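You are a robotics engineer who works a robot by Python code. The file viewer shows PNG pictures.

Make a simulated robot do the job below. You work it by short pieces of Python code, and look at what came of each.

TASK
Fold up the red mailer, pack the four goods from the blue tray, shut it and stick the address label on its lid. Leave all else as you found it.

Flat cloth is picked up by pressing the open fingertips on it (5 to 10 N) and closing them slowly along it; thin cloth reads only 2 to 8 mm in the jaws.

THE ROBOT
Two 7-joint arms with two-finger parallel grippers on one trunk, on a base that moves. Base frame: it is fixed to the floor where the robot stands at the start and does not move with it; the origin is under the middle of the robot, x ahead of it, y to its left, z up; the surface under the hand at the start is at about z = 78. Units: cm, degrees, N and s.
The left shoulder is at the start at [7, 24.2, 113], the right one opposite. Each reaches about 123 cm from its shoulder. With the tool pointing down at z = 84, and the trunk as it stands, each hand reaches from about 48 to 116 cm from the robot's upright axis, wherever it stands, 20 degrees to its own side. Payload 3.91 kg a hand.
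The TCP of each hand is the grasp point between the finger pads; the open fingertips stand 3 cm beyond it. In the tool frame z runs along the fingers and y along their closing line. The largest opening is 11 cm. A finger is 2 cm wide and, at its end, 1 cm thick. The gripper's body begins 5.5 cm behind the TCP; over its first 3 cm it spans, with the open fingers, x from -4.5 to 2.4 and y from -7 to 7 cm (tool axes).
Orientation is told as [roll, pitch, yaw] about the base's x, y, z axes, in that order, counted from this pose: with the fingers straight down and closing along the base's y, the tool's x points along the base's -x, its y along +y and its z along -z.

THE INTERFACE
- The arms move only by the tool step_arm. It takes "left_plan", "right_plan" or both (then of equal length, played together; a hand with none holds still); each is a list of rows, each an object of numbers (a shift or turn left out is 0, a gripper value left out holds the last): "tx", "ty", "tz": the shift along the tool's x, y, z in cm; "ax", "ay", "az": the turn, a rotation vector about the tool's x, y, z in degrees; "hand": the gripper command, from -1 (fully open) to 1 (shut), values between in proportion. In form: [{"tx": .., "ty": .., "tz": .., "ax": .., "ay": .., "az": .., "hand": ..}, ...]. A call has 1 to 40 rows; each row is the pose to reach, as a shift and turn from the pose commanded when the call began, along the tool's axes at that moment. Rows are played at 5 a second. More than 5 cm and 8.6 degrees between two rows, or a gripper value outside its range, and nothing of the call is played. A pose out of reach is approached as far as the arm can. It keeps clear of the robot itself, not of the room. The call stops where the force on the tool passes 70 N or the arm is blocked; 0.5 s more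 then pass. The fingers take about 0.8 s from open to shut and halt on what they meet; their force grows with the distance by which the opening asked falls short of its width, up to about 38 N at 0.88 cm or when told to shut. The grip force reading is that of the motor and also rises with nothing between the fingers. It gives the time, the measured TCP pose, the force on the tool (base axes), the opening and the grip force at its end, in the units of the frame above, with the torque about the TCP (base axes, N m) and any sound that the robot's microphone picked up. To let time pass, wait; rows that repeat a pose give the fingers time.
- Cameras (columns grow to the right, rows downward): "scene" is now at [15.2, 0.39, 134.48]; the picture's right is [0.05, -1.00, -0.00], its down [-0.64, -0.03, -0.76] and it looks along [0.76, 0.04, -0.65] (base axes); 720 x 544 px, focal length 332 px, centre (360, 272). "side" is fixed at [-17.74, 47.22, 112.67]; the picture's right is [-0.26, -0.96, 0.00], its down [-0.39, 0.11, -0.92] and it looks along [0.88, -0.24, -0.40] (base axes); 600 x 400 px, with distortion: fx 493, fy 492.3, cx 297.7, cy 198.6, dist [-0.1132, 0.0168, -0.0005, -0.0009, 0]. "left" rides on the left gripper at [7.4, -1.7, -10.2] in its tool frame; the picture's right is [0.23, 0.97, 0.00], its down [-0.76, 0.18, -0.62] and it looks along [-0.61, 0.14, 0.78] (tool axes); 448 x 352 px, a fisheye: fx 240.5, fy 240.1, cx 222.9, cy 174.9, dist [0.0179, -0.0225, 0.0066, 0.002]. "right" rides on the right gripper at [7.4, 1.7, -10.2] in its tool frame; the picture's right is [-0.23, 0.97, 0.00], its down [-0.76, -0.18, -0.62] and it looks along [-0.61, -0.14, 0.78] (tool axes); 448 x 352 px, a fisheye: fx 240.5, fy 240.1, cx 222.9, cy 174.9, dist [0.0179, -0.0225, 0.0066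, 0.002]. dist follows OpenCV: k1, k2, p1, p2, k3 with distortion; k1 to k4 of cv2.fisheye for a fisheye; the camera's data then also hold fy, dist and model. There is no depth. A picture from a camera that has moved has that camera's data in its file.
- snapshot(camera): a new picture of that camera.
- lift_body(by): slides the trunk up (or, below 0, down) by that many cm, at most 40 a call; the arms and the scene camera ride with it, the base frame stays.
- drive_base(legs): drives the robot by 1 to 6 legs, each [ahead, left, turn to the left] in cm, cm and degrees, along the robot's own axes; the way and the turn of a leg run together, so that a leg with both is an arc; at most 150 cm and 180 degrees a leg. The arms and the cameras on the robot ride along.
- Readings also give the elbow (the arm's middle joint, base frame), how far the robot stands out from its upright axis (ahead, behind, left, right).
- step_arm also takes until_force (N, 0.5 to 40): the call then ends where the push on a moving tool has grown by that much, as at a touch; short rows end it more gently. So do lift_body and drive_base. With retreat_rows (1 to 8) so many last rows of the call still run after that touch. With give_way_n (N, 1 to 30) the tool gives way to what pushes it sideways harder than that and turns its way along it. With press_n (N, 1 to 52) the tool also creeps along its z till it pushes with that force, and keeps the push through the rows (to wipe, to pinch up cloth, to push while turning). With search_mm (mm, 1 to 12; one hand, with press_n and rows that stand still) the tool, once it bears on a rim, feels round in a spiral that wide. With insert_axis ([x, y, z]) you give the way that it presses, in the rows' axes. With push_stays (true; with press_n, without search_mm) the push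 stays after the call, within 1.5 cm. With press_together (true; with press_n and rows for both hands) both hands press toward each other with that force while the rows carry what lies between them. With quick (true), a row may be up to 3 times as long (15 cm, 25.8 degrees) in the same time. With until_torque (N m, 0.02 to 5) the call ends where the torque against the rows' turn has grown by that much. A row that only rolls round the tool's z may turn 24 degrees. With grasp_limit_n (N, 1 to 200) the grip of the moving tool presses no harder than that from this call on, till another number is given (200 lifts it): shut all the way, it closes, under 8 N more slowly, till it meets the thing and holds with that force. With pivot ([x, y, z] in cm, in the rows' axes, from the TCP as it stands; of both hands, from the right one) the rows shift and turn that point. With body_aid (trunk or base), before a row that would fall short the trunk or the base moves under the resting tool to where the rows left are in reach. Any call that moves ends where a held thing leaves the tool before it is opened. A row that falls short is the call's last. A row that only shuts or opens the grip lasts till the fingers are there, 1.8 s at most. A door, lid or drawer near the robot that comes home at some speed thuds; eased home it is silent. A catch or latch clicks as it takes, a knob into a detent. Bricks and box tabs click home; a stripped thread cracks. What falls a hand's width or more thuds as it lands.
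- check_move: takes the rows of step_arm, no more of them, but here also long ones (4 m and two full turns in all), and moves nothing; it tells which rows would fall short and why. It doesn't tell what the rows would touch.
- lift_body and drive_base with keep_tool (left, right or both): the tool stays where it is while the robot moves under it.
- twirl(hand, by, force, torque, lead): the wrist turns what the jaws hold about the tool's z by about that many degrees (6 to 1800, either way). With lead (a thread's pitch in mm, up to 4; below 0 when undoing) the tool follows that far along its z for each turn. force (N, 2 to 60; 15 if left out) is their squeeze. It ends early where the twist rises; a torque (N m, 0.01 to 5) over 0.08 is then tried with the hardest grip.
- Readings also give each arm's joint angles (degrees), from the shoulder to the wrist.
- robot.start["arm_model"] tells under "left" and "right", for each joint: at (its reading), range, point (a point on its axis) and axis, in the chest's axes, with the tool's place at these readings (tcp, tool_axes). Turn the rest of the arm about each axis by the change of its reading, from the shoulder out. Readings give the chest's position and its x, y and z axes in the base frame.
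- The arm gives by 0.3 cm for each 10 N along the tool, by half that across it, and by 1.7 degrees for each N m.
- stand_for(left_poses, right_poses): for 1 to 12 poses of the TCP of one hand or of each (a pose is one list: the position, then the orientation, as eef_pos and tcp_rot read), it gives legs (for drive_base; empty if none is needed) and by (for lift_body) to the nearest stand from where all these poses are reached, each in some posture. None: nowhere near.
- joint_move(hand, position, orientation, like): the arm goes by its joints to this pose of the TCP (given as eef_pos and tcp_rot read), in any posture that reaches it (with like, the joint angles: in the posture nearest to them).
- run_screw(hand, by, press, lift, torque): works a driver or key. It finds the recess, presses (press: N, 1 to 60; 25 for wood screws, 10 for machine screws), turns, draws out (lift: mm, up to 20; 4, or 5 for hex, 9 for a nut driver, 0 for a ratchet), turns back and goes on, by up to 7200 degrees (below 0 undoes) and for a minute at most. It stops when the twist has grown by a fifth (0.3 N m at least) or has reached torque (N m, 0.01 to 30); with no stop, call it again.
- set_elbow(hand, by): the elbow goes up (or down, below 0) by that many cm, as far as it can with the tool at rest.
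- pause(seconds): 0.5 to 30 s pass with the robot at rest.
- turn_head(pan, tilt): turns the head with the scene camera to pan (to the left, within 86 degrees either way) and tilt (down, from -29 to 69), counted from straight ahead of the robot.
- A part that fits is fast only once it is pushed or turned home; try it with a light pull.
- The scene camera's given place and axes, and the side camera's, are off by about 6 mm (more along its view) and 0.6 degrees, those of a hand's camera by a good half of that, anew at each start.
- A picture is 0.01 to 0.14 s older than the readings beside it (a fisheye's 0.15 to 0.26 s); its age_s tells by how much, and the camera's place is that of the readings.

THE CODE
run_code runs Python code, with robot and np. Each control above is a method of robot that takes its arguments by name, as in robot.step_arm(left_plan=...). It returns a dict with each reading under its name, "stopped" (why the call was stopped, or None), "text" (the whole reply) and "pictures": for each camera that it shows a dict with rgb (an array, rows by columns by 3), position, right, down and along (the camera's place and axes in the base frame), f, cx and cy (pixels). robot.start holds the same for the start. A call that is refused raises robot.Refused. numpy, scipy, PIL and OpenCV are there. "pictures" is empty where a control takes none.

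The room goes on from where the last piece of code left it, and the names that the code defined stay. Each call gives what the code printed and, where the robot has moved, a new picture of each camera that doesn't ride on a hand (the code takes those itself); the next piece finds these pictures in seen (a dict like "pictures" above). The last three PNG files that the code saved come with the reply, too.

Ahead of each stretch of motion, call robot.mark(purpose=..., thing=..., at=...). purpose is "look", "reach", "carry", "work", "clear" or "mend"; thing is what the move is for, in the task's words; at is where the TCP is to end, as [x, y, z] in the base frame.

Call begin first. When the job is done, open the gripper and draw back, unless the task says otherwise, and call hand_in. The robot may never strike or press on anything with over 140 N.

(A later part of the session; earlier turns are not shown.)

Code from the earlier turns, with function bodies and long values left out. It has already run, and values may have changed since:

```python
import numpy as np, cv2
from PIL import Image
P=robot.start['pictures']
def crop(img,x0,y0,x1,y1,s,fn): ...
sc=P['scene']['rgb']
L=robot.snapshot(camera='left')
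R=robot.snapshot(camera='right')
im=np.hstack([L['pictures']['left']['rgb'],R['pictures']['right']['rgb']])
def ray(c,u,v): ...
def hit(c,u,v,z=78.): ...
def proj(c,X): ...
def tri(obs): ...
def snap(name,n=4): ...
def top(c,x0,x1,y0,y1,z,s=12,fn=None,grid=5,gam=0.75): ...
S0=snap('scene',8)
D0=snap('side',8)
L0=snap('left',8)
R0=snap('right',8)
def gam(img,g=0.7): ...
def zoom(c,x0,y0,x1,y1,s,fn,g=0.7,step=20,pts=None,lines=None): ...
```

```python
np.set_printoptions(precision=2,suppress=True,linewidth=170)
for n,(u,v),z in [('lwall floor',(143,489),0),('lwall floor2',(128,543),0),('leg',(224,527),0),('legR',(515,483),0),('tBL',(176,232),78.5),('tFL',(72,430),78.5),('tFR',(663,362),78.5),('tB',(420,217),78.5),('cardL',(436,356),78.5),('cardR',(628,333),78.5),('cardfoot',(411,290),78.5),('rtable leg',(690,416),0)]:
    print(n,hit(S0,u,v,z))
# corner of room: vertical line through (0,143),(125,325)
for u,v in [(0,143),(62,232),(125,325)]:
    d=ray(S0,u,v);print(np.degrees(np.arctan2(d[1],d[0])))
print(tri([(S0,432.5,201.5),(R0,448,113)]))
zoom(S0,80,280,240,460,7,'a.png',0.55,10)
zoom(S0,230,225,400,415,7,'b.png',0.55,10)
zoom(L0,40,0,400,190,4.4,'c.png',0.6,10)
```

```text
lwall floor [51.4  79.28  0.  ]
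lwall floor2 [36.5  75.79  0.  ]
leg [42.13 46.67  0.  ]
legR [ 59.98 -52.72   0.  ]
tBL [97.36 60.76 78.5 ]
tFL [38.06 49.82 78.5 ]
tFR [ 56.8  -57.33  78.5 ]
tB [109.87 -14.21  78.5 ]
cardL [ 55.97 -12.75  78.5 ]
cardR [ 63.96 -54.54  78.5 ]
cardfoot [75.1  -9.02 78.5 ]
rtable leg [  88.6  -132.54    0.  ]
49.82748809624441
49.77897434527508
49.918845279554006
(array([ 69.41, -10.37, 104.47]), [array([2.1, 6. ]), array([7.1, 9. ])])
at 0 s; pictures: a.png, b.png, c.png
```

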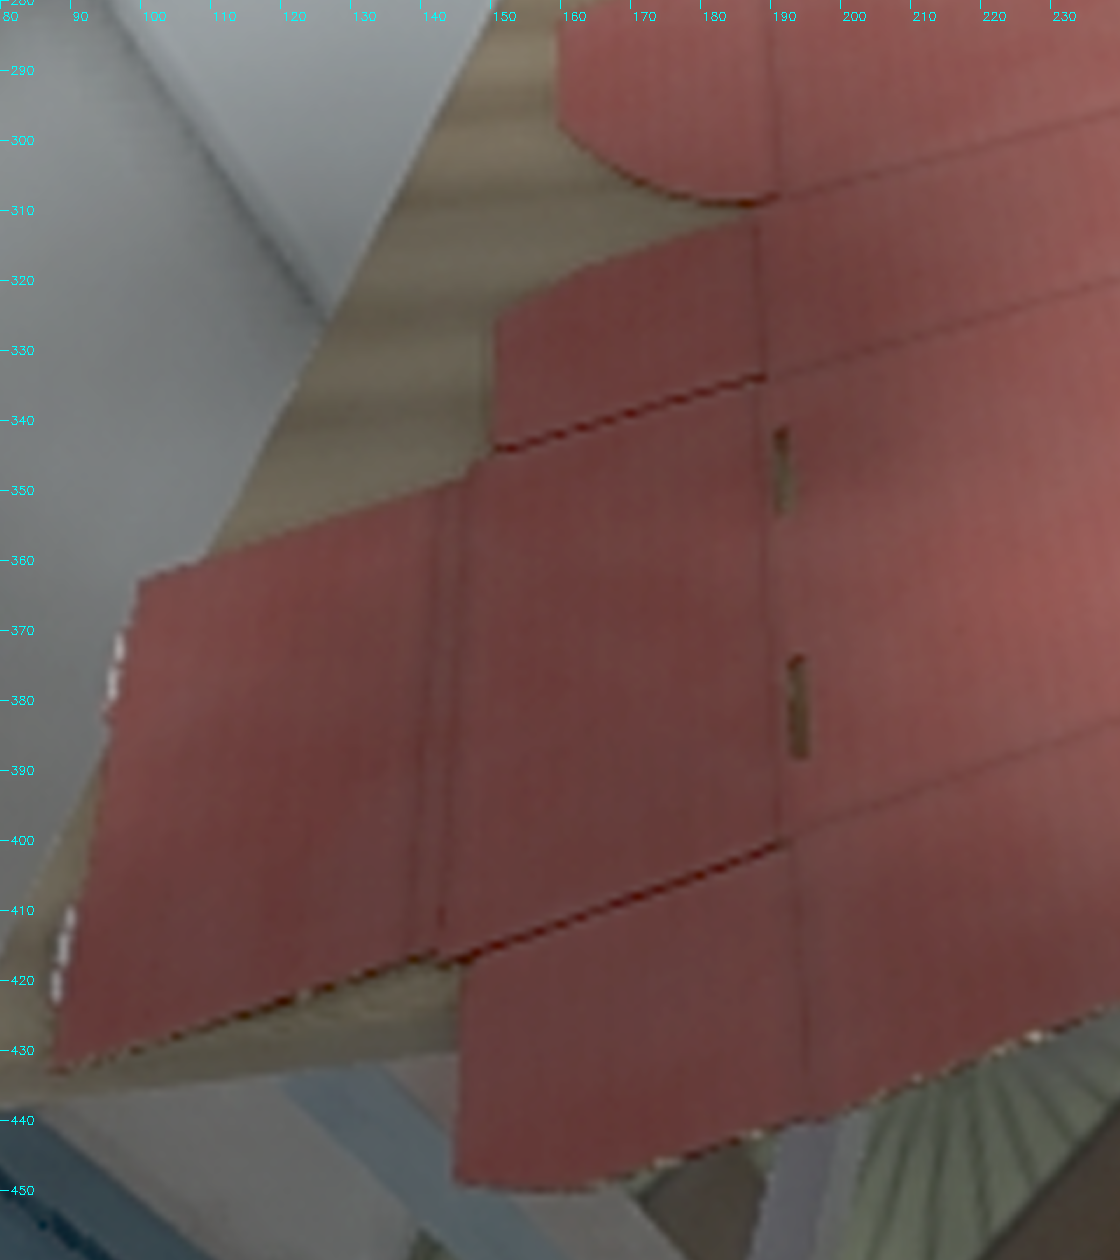

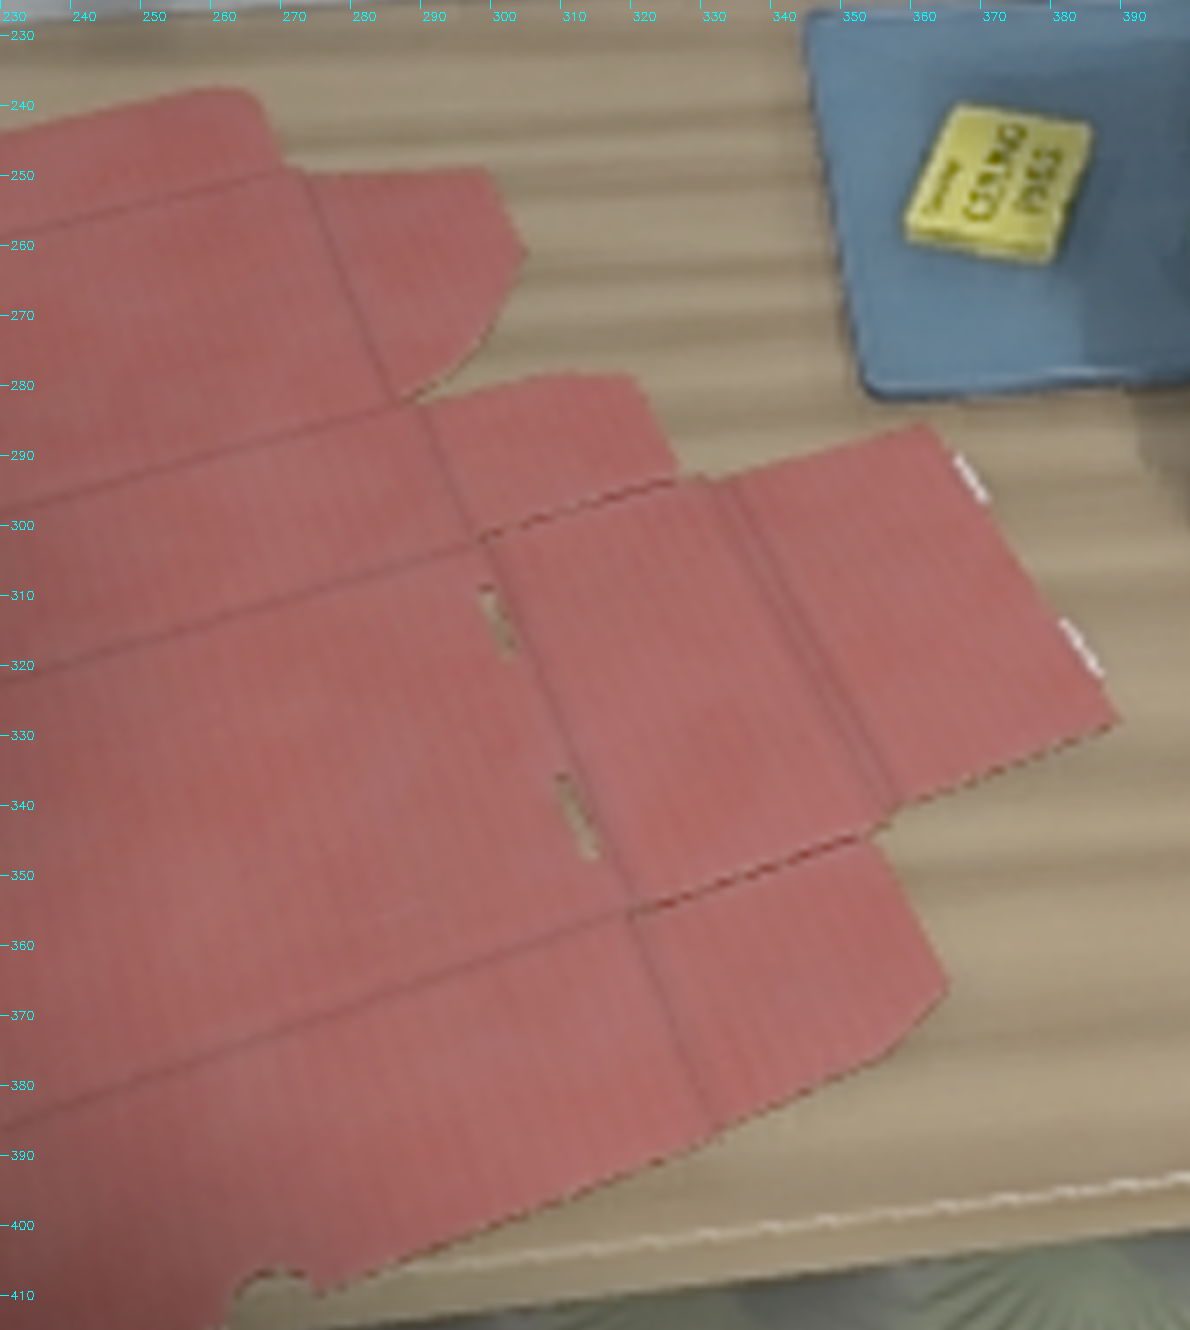

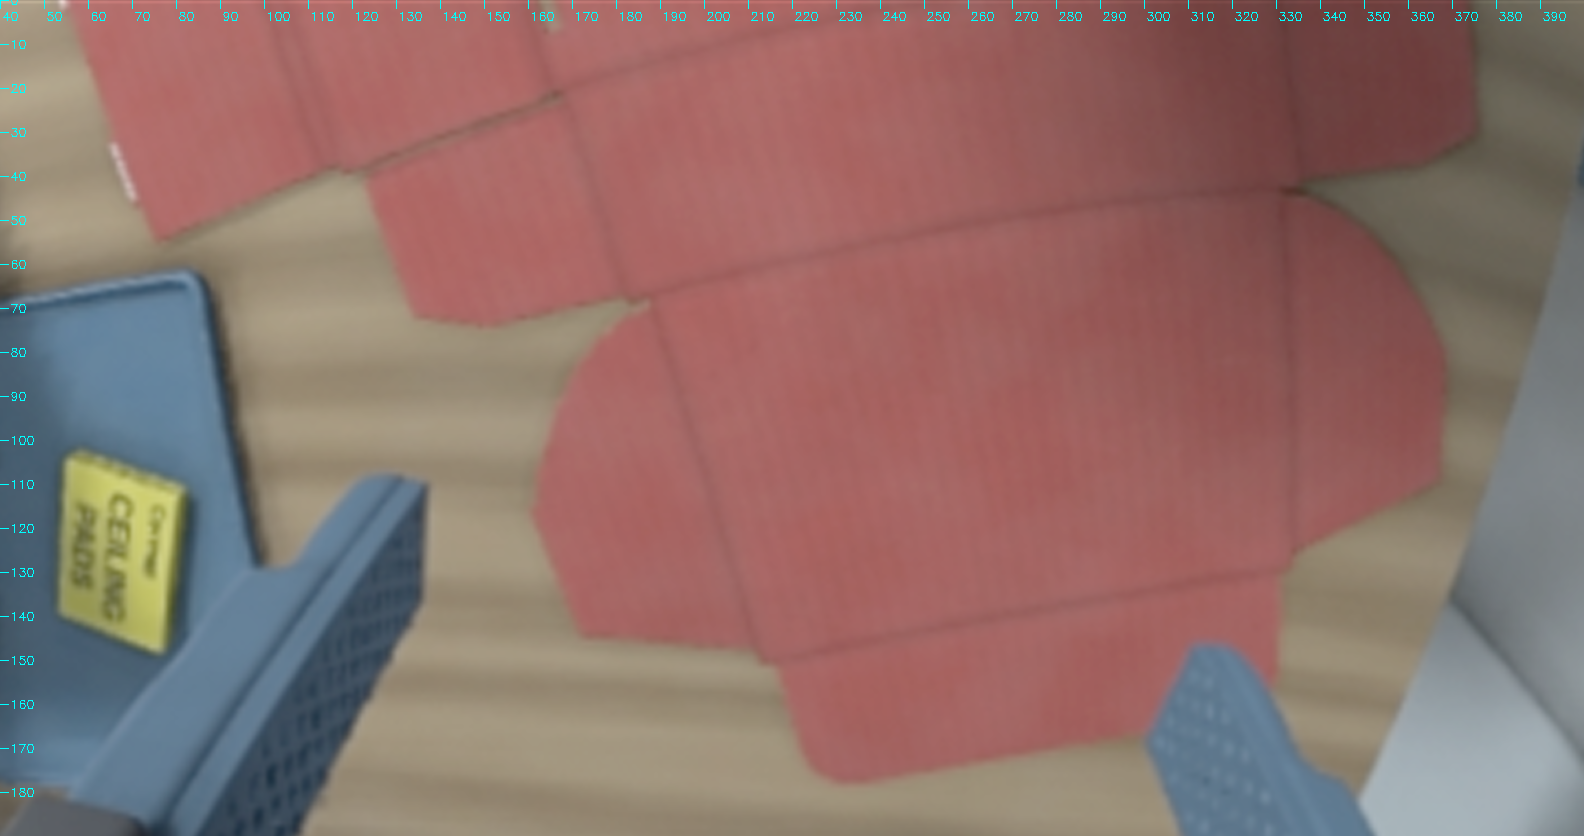

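```python
from scipy.spatial.transform import Rotation as Rot
from scipy.optimize import least_squares
RD=np.diag([-1.,1,-1])
def rpy2R(r): return Rot.from_euler('xyz',r,degrees=True).as_matrix()@RD
def R2rpy(R): return Rot.from_matrix(R@RD).as_euler('xyz',degrees=True)
ST=dict(robot.start)
def pose(h,st=None):
    st=st or ST
    return np.array(st[h+'_eef_pos'],float),rpy2R(st[h+'_tcp_rot'])
def boxlines(lo,hi,p,R):
    c=np.array([[x,y,z] for x in (lo[0],hi[0]) for y in (lo[1],hi[1]) for z in (lo[2],hi[2])],float)@R.T+p
    return [c[[0,1,3,2,0]],c[[4,5,7,6,4]],c[[0,4]],c[[1,5]],c[[2,6]],c[[3,7]]]
def griplines(p,R,w):
    return boxlines((-1,w/2,-5.5),(1,w/2+1,3),p,R)+boxlines((-1,-w/2-1,-5.5),(1,-w/2,3),p,R)+boxlines((-4.5,-7,-8.5),(2.4,7,-5.5),p,R)
gl=griplines(*pose('left'),11);gr=griplines(*pose('right'),11)
a=zoom(S0,170,35,300,215,6,None,0.6,10,lines=gl);b=zoom(S0,520,0,700,215,5.0233,None,0.6,10,lines=gr)
Image.fromarray(np.hstack([a[:1078],b[:1078]])).save('a.png')
zoom(L0,0,80,448,300,3.5,'b.png',0.6,10,lines=gl)
zoom(R0,0,80,448,300,3.5,'c.png',0.6,10,lines=gr)
```

```text
at 0 s; pictures: a.png, b.png, c.png
```

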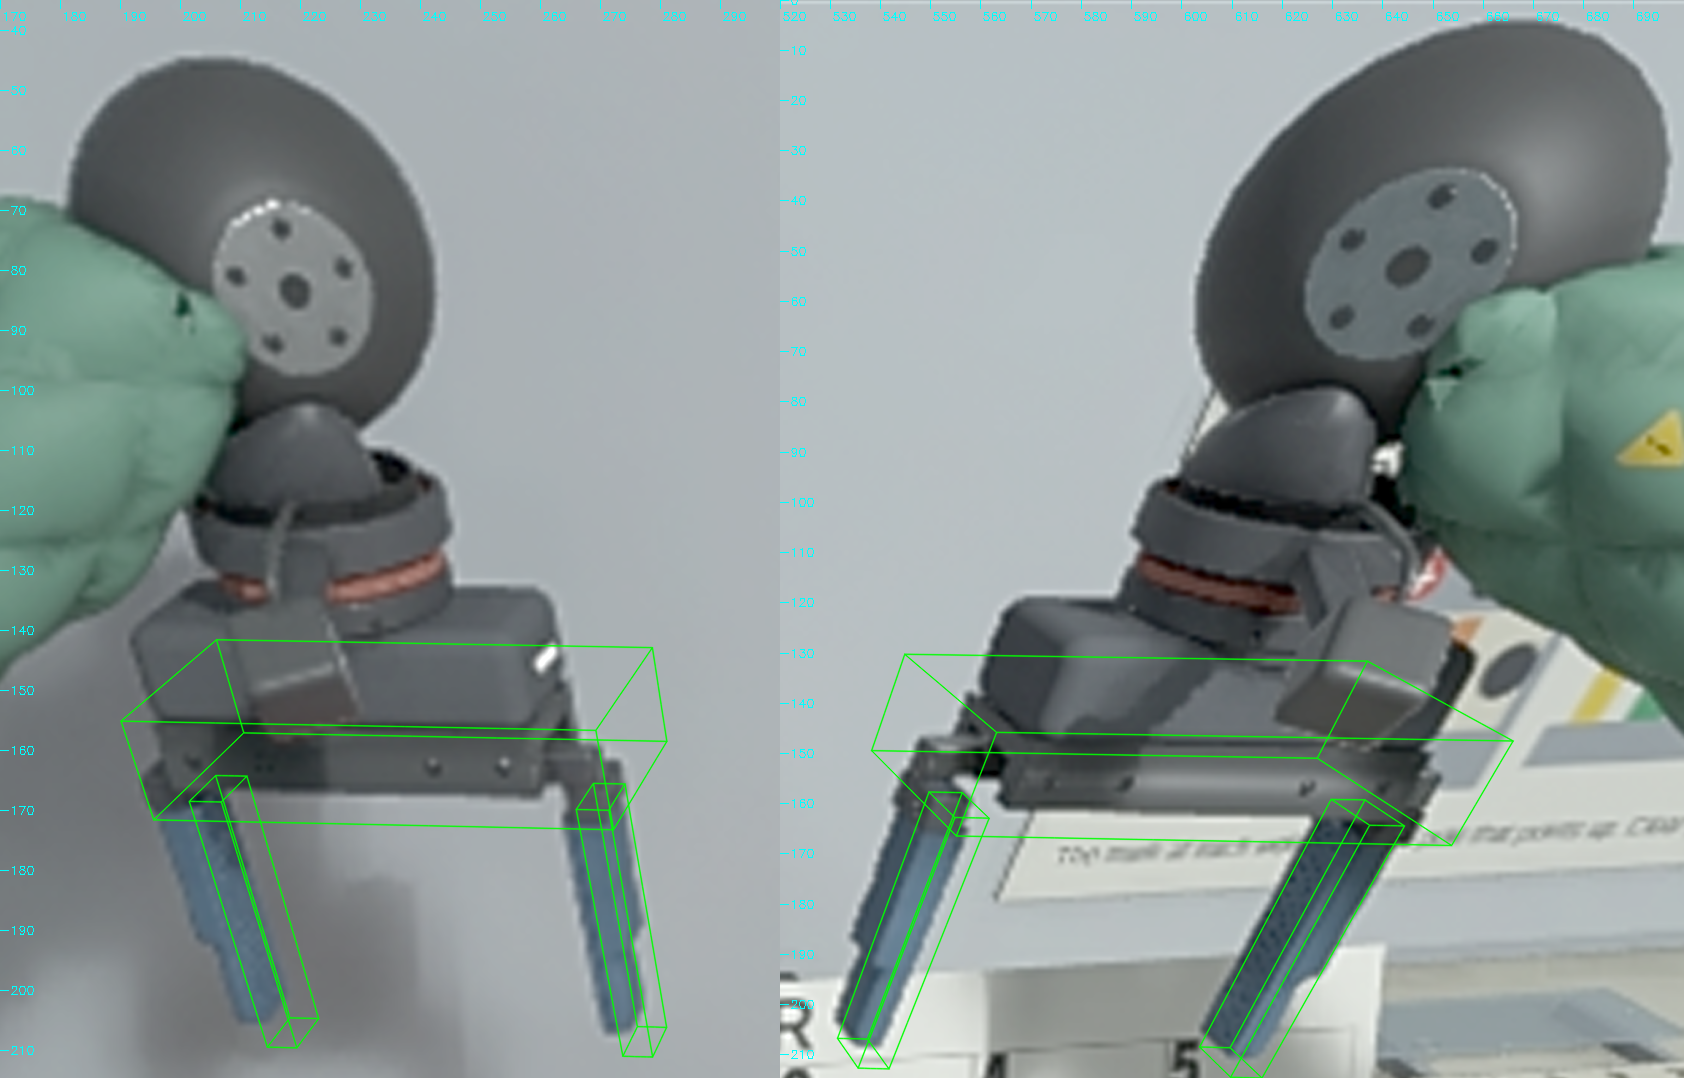

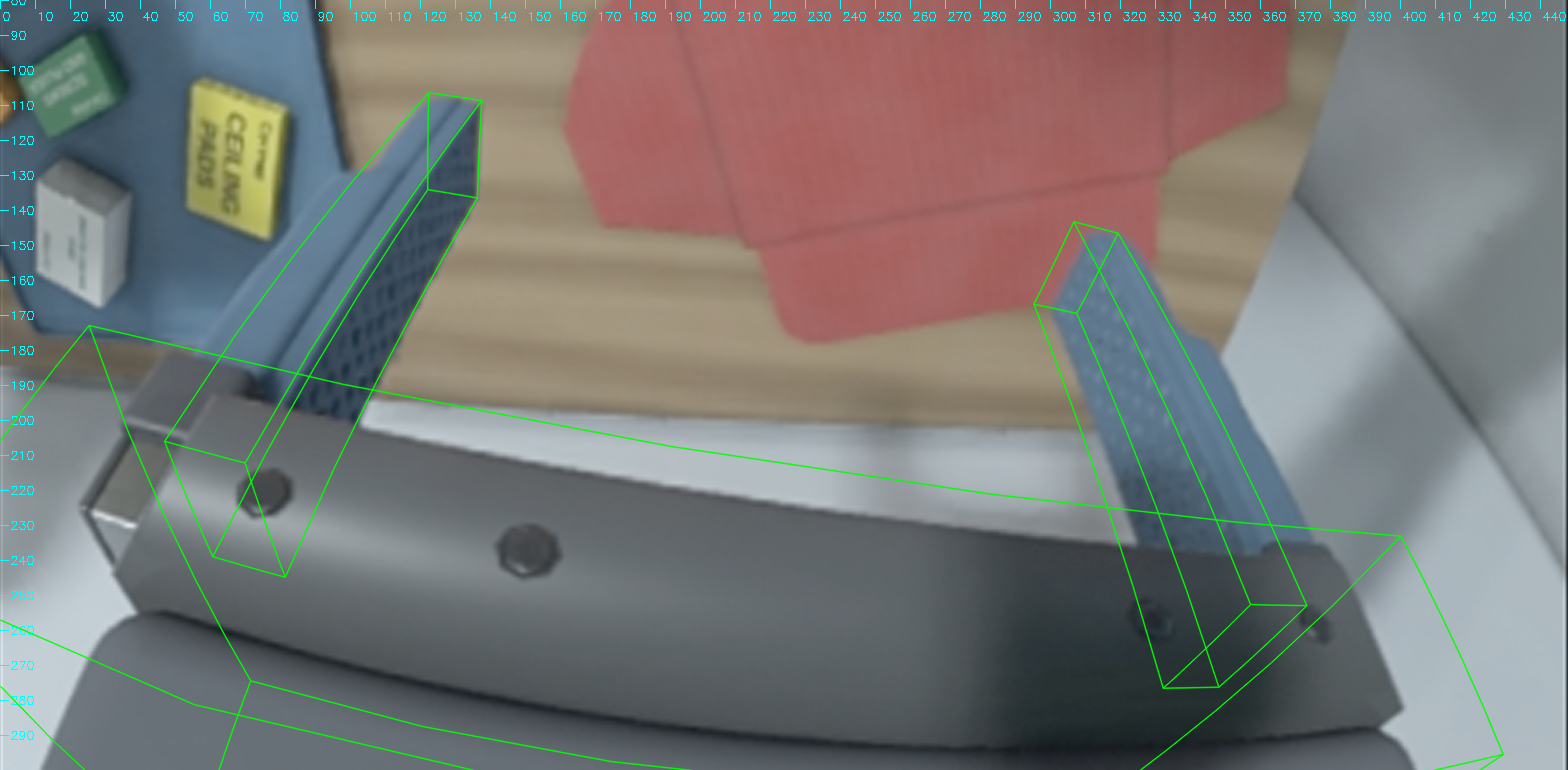

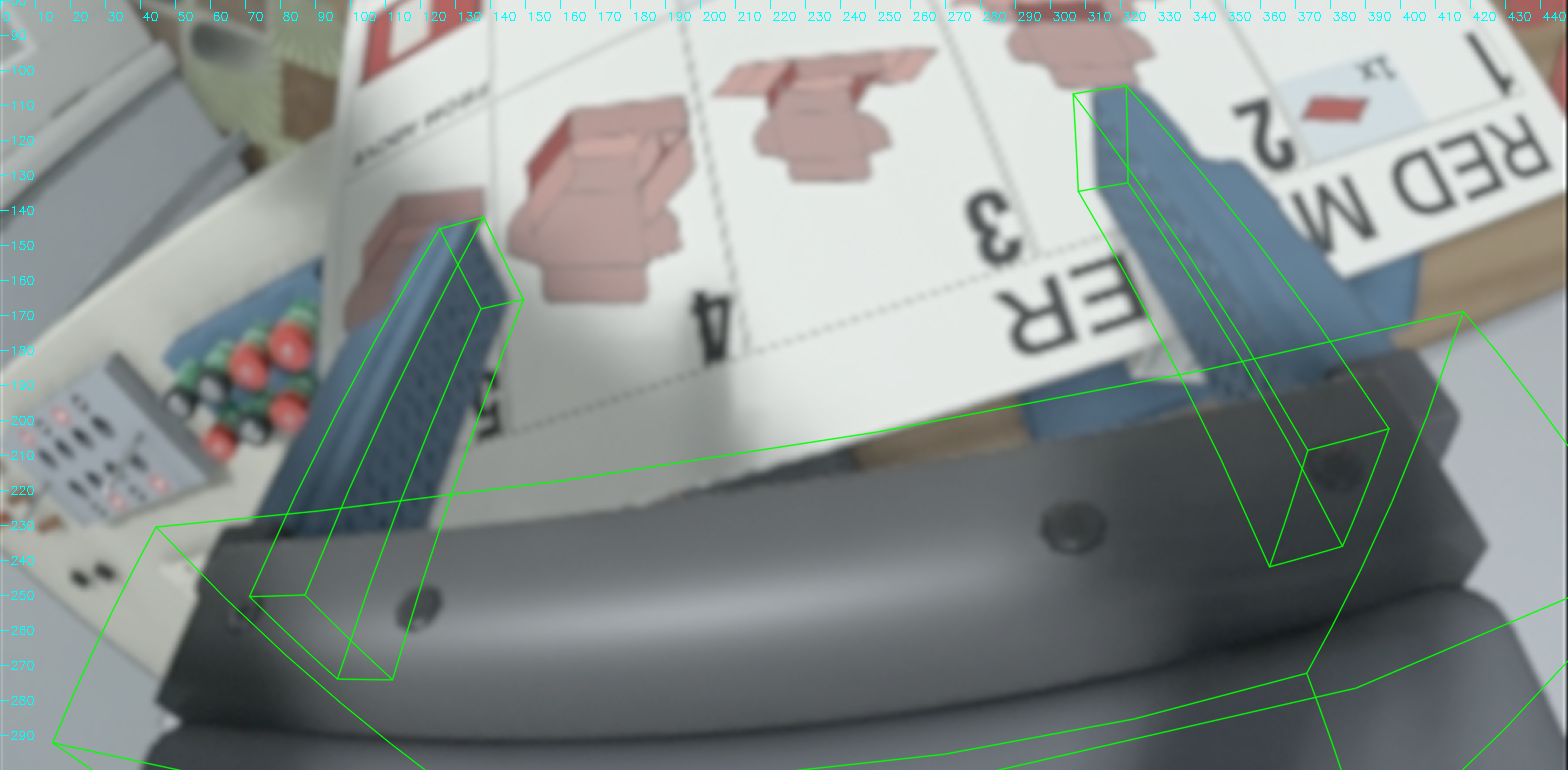

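```python
obsS={('wf',1):(100,363),('wn',1):(87.9,433),('feo',1):(145,448.9),('fei',1):(146.1,417.9),('bF',1):(192.1,400.4),('bB',1):(188.9,333.9),('bei',1):(150.3,344),('beo',1):(150.9,325.7),('lh',1):(191.1,308.1),('sB',1):(191.9,347.4),('sF',1):(194,381.1),('dm',1):(159.9,297.9),
('wf',-1):(362.3,285.1),('wn',-1):(390.6,327.7),('bB',-1):(298.9,302.1),('bF',-1):(320,355.4),('feo',-1):(365.7,366.1),('dm',-1):(305.4,261.1),('df',-1):(299.7,248.9),('lh',-1):(287.1,282.4),('th',-1):(273.6,249.3),('beo',-1):(320.9,278.7),('sB',-1):(301.1,313.9),('sF',-1):(312.3,341.6)}
obsD={('wf',1):(146.9,232.7),('wn',1):(197.8,271.3),('feo',1):(280,267.5),('bF',1):(293.6,234.7),('bB',1):(230.7,201.8),('beo',1):(176.7,203.5),('df',1):(148,178.6),('wf',-1):(383.8,152.9),('wn',-1):(440.2,170.5),('bF',-1):(394.4,192.4),('bB',-1):(330,169.1),('feo',-1):(443.8,191.3),('sB',1):(246.7,207.6),('sF',1):(278.7,224.7),('sB',-1):(342,174.7),('sF',-1):(375.6,186.7)}
obsL={('wf',-1):(76.1,55),('bB',-1):(167.7,21.1),('beo',-1):(134.1,72),('lh',-1):(187.7,67.7),('dm',-1):(161.1,116.6),('df',-1):(172,144.8),('th',-1):(213.2,150.2),('lh',1):(331.6,42.7),('df',1):(367.5,109.5),('beo',1):(375.9,30.2)}
keys=sorted({k[0] for o in (obsS,obsD,obsL) for k in o})
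def corr(c,d):
    c=dict(c);M=np.stack([c['right'],c['down'],c['along']],1)
    U,_,Vt=np.linalg.svd(M);M=U@Vt
    c['position']=np.array(c['position'])+M@d[:3]
    M=M@Rot.from_rotvec(np.radians(d[3:6])).as_matrix()
    c['right'],c['down'],c['along']=M.T;return c
def Rz(a): return Rot.from_euler('z',a,degrees=True).as_matrix()
bp0=np.array([57.3,25,26,78.5])
init={}
for o,c in ((obsL,L0),(obsS,S0)):
    for k,uv in o.items():
        q=Rz(-26)@(hit(c,*uv)-[57.3,25,78]);init[k[0]]=[q[0],abs(q[1])]
pl,Rl=pose('left');pr,Rr=pose('right')
fS=[(pl+Rl@[1,6,3],(213,205.5)),(pl+Rl@[1,-6,3],(273.3,207.2)),(pr+Rr@[1,6,3],(536.3,208.2)),(pr+Rr@[1,-6,3],(611,210.2))]
fL=[(pl+Rl@[1,-5.5,3],(137.5,110)),(pl+Rl@[-1,-5.5,3],(136.1,136.4)),(pl+Rl@[1,5.5,3],(310.5,147)),(pl+Rl@[-1,5.5,3],(300.5,168.6))]
fR=[(pr+Rr@[1,-5.5,3],(135,142.7)),(pr+Rr@[-1,-5.5,3],(145.3,165)),(pr+Rr@[1,5.5,3],(312.7,105.7)),(pr+Rr@[-1,5.5,3],(313.7,132.3))]
def res(x):
    dS,dD,dL,dR,bp=x[:6],x[6:12],x[12:18],x[18:24],x[24:28];kp=dict(zip(keys,x[28:].reshape(-1,2)))
    r=[]
    for o,c in ((obsS,corr(S0,dS)),(obsD,corr(D0,dD)),(obsL,corr(L0,dL))):
        X=np.array([[kp[k][0],kp[k][1]*s,0] for k,s in o])@Rz(bp[2]).T+[bp[0],bp[1],bp[3]]
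        r+=list(((proj(c,X)-np.array(list(o.values())))/0.5).ravel())
    for f,c,sg in ((fS,corr(S0,dS),0.8),(fL,corr(L0,dL),1.),(fR,corr(R0,dR),1.)):
        for X,uv in f: r+=list((proj(c,X)[0]-uv)/sg)
    s=np.array([.5,.5,.9,.5,.5,.5])
    r+=list(dS/s)+list(dD/s)+list(dL/s/.6)+list(dR/s/.6)
    r+=[(kp['bF'][0]+kp['bB'][0])*100,(bp[3]-78.3)/0.7]
    return np.array(r)
x0=np.r_[np.zeros(24),bp0,np.ravel([init[k] for k in keys])]
sol=least_squares(res,x0);x=sol.x
print(np.sqrt(np.mean(sol.fun**2)));cov=np.linalg.inv(sol.jac.T@sol.jac);sd=np.sqrt(np.diag(cov))
CAL={'scene':x[:6],'side':x[6:12],'left':x[12:18],'right':x[18:24]}
print(CAL);print(x[24:28],sd[24:28])
for k,v in zip(keys,x[28:].reshape(-1,2)):print(k,v)
BP=x[24:28].copy()
def btop(c,bp,u0,u1,v0,v1,dz=0,s=20,fn=None,grid=2,g=0.6):
    us=np.arange(u1,u0,-1/s);vs=np.arange(v1,v0,-1/s)
    U,V=np.meshgrid(us,vs,indexing='ij')
    X=np.stack([U,V,np.full_like(U,dz)],-1).reshape(-1,3)@Rz(bp[2]).T+[bp[0],bp[1],bp[3]]
    uv=proj(c,X).reshape(U.shape+(2,)).astype(np.float32)
    im=gam(cv2.remap(c['rgb'],uv[...,0],uv[...,1],cv2.INTER_CUBIC),g)
    for u in np.arange(np.ceil(u0/grid)*grid,u1,grid):
        r=int(round((u1-u)*s))
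        for v in np.arange(np.ceil(v0/grid)*grid,v1,grid): cv2.drawMarker(im,(int(round((v1-v)*s)),r),(255,255,0),cv2.MARKER_CROSS,4,1)
        cv2.putText(im,'%g'%u,(0,r+4),0,0.4,(0,255,255),1)
    for v in np.arange(np.ceil(v0/grid)*grid,v1,grid): cv2.putText(im,'%g'%v,(int((v1-v)*s)-6,12),0,0.4,(0,255,255),1)
    if fn: Image.fromarray(im).save(fn)
    return im
S0c=corr(S0,CAL['scene']);L0c=corr(L0,CAL['left']);D0c=corr(D0,CAL['side'])
btop(S0c,BP,-20,42,-32,32,0,20,'a.png');btop(L0c,BP,0,42,-32,26,0,24,'b.png');
```

```text
0.564462699680248
{'scene': array([ 0.16,  0.37,  0.46, -0.32,  0.34, -0.05]), 'side': array([-0.07,  0.35, -1.03, -0.28, -0.01,  0.27]), 'left': array([-0.16, -0.14,  0.34,  0.06,  0.03, -0.07]), 'right': array([-0.07, -0.09,  0.83, -0.04,  0.03, -0.02])}
[56.39 24.03 26.23 78.18] [0.11 0.09 0.14 0.16]
bB [ 8.09 11.93]
bF [-8.09 11.92]
bei [ 8.47 19.24]
beo [13.85 19.3 ]
df [28.03 17.75]
dm [22.35 17.72]
fei [-8.32 19.28]
feo [-13.79  19.22]
lh [15.72 11.07]
sB [ 4.26 11.45]
sF [-4.12 11.47]
th [30.84 11.02]
wf [ 7.37 27.98]
wn [-7.32 27.92]
at 0 s; pictures: a.png, b.png
```

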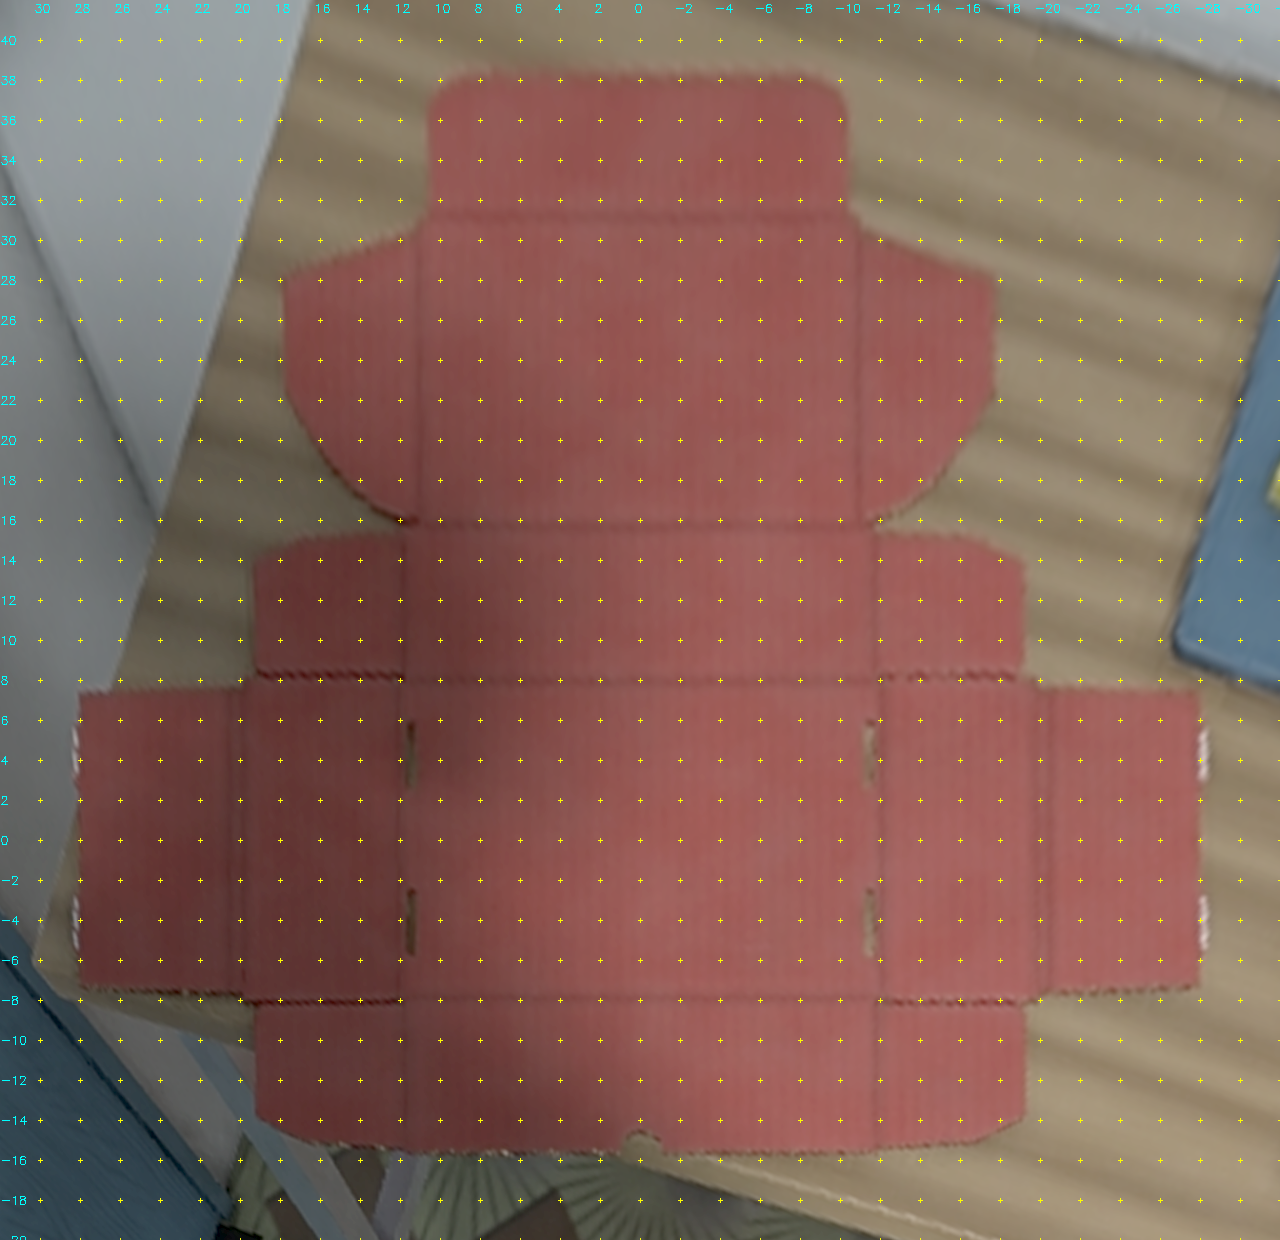

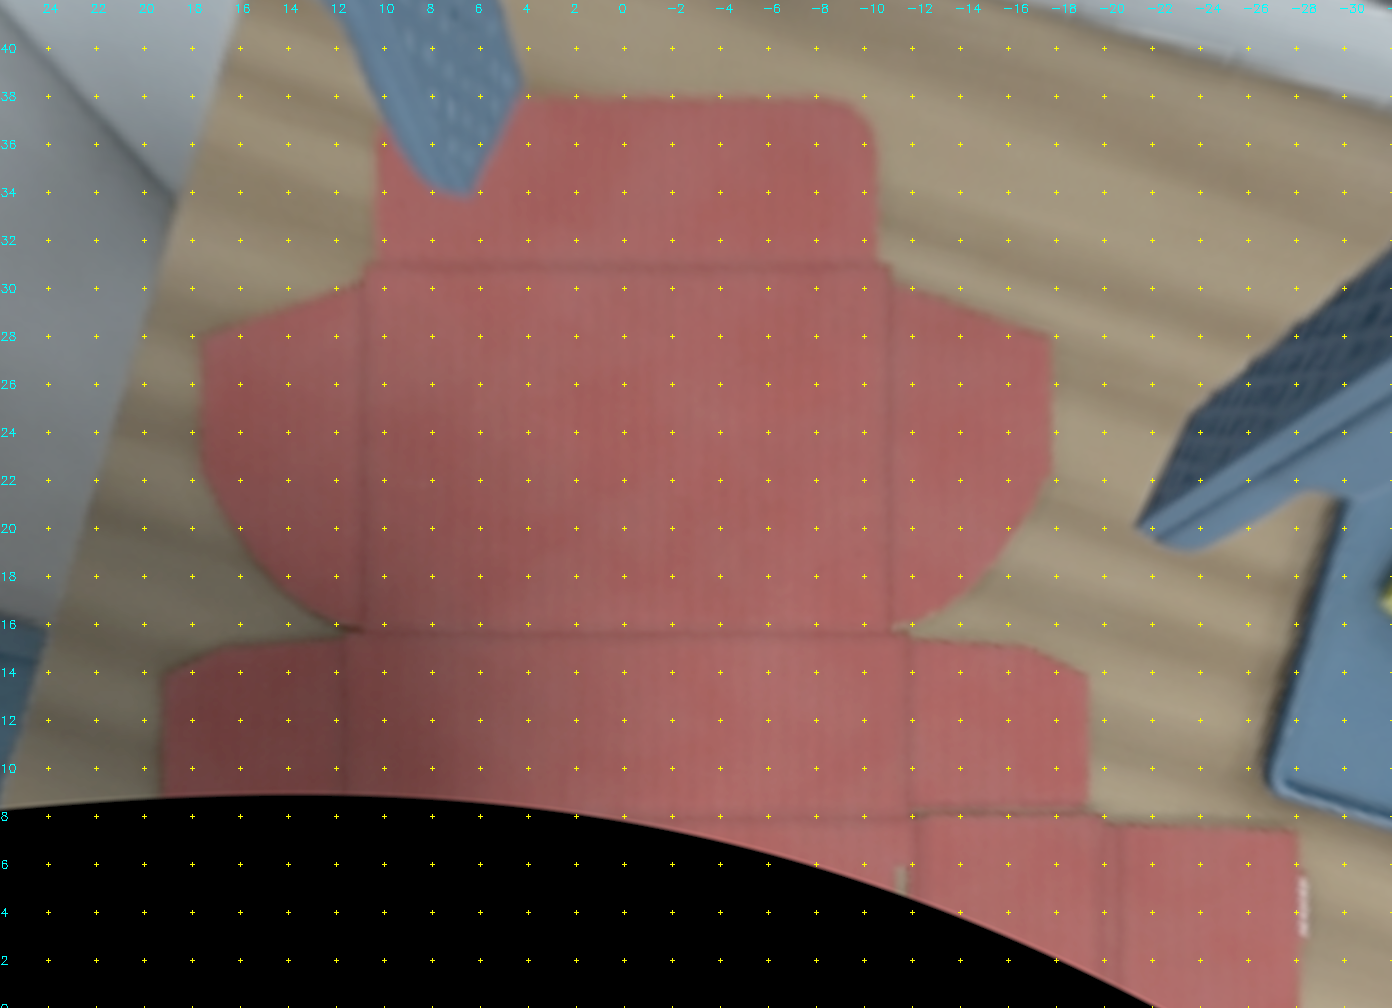

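```python
def Rx(a): return Rot.from_euler('x',a,degrees=True).as_matrix()
def Ry(a): return Rot.from_euler('y',a,degrees=True).as_matrix()
def rv(ax,a): return Rot.from_rotvec(np.asarray(ax,float)*np.radians(a)).as_matrix()
# ---- box model: name: parent, hinge point, hinge axis (positive folds up), outline
def mir(p,s): return [(u,v*s) for u,v in p]
PAN={'base':(None,None,None,[(-7.9,-12.05),(-7.9,12.05),(7.9,12.05),(7.9,-12.05)]),
'F':('base',(-7.9,0),(0,1,0),[(-7.9,11.75),(-15.55,11.75),(-15.55,1),(-14.6,0),(-15.55,-1),(-15.55,-11.75),(-7.9,-11.75)]),
'B':('base',(7.9,0),(0,-1,0),[(7.9,11.75),(15.65,11.75),(15.65,-11.75),(7.9,-11.75)]),
'lid':('B',(15.65,0),(0,-1,0),[(15.65,11),(31,11),(31,-11),(15.65,-11)]),
'T':('lid',(31,0),(0,-1,0),[(31,10.4),(36.2,10.4),(37.5,9.8),(38.1,8.5),(38.1,-8.5),(37.5,-9.8),(36.2,-10.4),(31,-10.4)])}
for n,s in (('l',1),('r',-1)):
    PAN['fe'+n]=('F',(0,11.75*s),(s,0,0),mir([(-8.3,11.75),(-8.3,19.25),(-13.8,19.25),(-15.1,16.5),(-15.4,11.75)],s))
    PAN['be'+n]=('B',(0,11.75*s),(s,0,0),mir([(8.3,11.75),(8.3,19.25),(13.85,19.25),(15.1,16.5),(15.45,11.75)],s))
    PAN['d'+n]=('lid',(0,11*s),(s,0,0),mir([(15.9,11),(16.5,13),(18.2,15.2),(20.2,16.8),(22.3,17.75),(28,17.75),(30.3,11)],s))
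    PAN['o'+n]=('base',(0,12.05*s),(s,0,0),mir([(-7.95,12.05),(-7.95,19.8),(7.95,19.8),(7.95,12.05)],s))
    PAN['g'+n]=('o'+n,(0,19.8*s),(s,0,0),mir([(-7.6,19.8),(-7.6,20.5),(7.6,20.5),(7.6,19.8)],s))
    PAN['i'+n]=('g'+n,(0,20.5*s),(s,0,0),mir([(-7.6,20.5),(-7.35,28),(7.35,28),(7.6,20.5)],s))
ANG={k:0. for k in PAN}
def ptf(n,A):
    par,h,ax,_=PAN[n]
    if par is None: return np.eye(3),np.zeros(3)
    R0,t0=ptf(par,A);R=rv(ax,A[n]);h=np.array([h[0],h[1],0.])
    return R0@R,t0+R0@(h-R@h)
def b2w(q,bp=None):
    bp=BP if bp is None else bp
    return np.asarray(q,float)@Rz(bp[2]).T+[bp[0],bp[1],bp[3]]
def w2b(X,bp=None):
    bp=BP if bp is None else bp
    return (np.asarray(X,float)-[bp[0],bp[1],bp[3]])@Rz(bp[2])
def ppt(n,uv,A=None,dz=0):
    R,t=ptf(n,A or ANG);uv=np.atleast_2d(uv);q=np.c_[uv,np.full(len(uv),dz)]@R.T+t
    return q
def boxl(A=None,bp=None,names=None):
    return [b2w(ppt(n,PAN[n][3]+PAN[n][3][:1],A),bp) for n in (names or PAN)]
# ---- arm model
AM=robot.start['arm_model']
def fk(h,q):
    m=AM[h];R=np.eye(3);t=np.zeros(3);pts=[];axs=[]
    for i in range(7):
        p=np.array(m['point'][i]);a=np.array(m['axis'][i]);a=a/np.linalg.norm(a)
        pts.append(R@p+t);axs.append(R@a)
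        Ri=rv(a,q[i]-m['at'][i]);t=t+R@(p-Ri@p);R=R@Ri
    return R@np.array(m['tcp'])+t,R@np.array(m['tool_axes']).T,np.array(pts),np.array(axs)
def chest(st=None):
    st=st or ST
    return np.array(st['chest position']),np.array(st['chest axes']).T
def swivel(h,pts):
    S,E,W=pts[1],pts[3],pts[5];n=(W-S)/np.linalg.norm(W-S);e=E-S-n*((E-S)@n)
    d=np.array([0,0,-1.]);d=d-n*(d@n);d/=np.linalg.norm(d);o=np.cross(n,d)*(1 if h=='left' else -1)
    return np.degrees(np.arctan2(e@o,e@d))
def ik(h,p,R,ch,sw,q0=None):
    cp,cR=ch;pc=cR.T@(p-cp);Rc=cR.T@R;rg=np.array(AM[h]['range'])
    q0=np.clip(AM[h]['at'] if q0 is None else q0,rg[:,0]+.1,rg[:,1]-.1)
    def f(q):
        t,Rr,pts,_=fk(h,q)
        return np.r_[t-pc,np.degrees(Rot.from_matrix(Rr@Rc.T).as_rotvec())*.5,(swivel(h,pts)-sw)*.02]
    s=least_squares(f,q0,bounds=(rg[:,0],rg[:,1]))
    t,Rr,pts,_=fk(h,s.x)
    return s.x,np.linalg.norm(s.fun[:6]),pts@cR.T+cp,swivel(h,pts)
for h in('left','right'):
    t,R,pts,_=fk(h,AM[h]['at']);print(h,swivel(h,pts),np.linalg.norm(pts[3]-pts[1]),np.linalg.norm(pts[5]-pts[3]),chest()[1]@t+chest()[0])
R0c=corr(R0,CAL['right'])
ZT=78.0
TB={n:hit(S0c,u,v,ZT) for n,(u,v) in dict(BL=(176,232),FL=(72,430),FR=(663,362),cL=(436,356),cR=(628,333),cf=(411,290)).items()};print(TB)
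e=TB['cR']-TB['cL'];e/=np.linalg.norm(e)
for nm,uv,o in (('topL',(432.5,201.5),TB['cL']),('topR',(640,188.5),TB['cR'])):
    d=ray(S0c,*uv);P0=S0c['position'];print(nm,P0+d*((o-P0)@e)/(d@e))
print(tri([(S0c,535,236+0),(R0c,193,83)]))
print(tri([(S0c,516,276),(R0c,257,58)]),tri([(S0c,554,273),(R0c,194,84)]))
zoom(S0c,60,200,460,470,3.5,'a.png',lines=boxl());
```

```text
left 65.50114555033264 54.210945389284625 50.058947252214566 [ 72.62  26.09 104.71]
right 68.92979901169412 54.19828595075679 50.058400893356556 [ 65.33 -32.76 109.97]
{'BL': array([96.26, 59.16, 78.  ]), 'FL': array([37.9 , 48.93, 78.  ]), 'FR': array([ 56.37, -57.89,  78.  ]), 'cL': array([ 55.58, -13.28,  78.  ]), 'cR': array([ 63.49, -55.08,  78.  ]), 'cf': array([74.51, -9.61, 78.  ])}
topL [ 70.23 -10.51 104.37]
topR [ 78.43 -52.25 103.99]
(array([ 65.79, -32.15,  99.66]), [array([18.3,  4.4]), array([36. ,  8.2])])
(array([ 65.47, -28.35,  91.07]), [array([1.3, 0.8]), array([2.2, 1.2])]) (array([ 66.9 , -36.21,  91.05]), [array([1.3, 0.5]), array([1.9, 0.7])])
at 0 s; pictures: a.png
```

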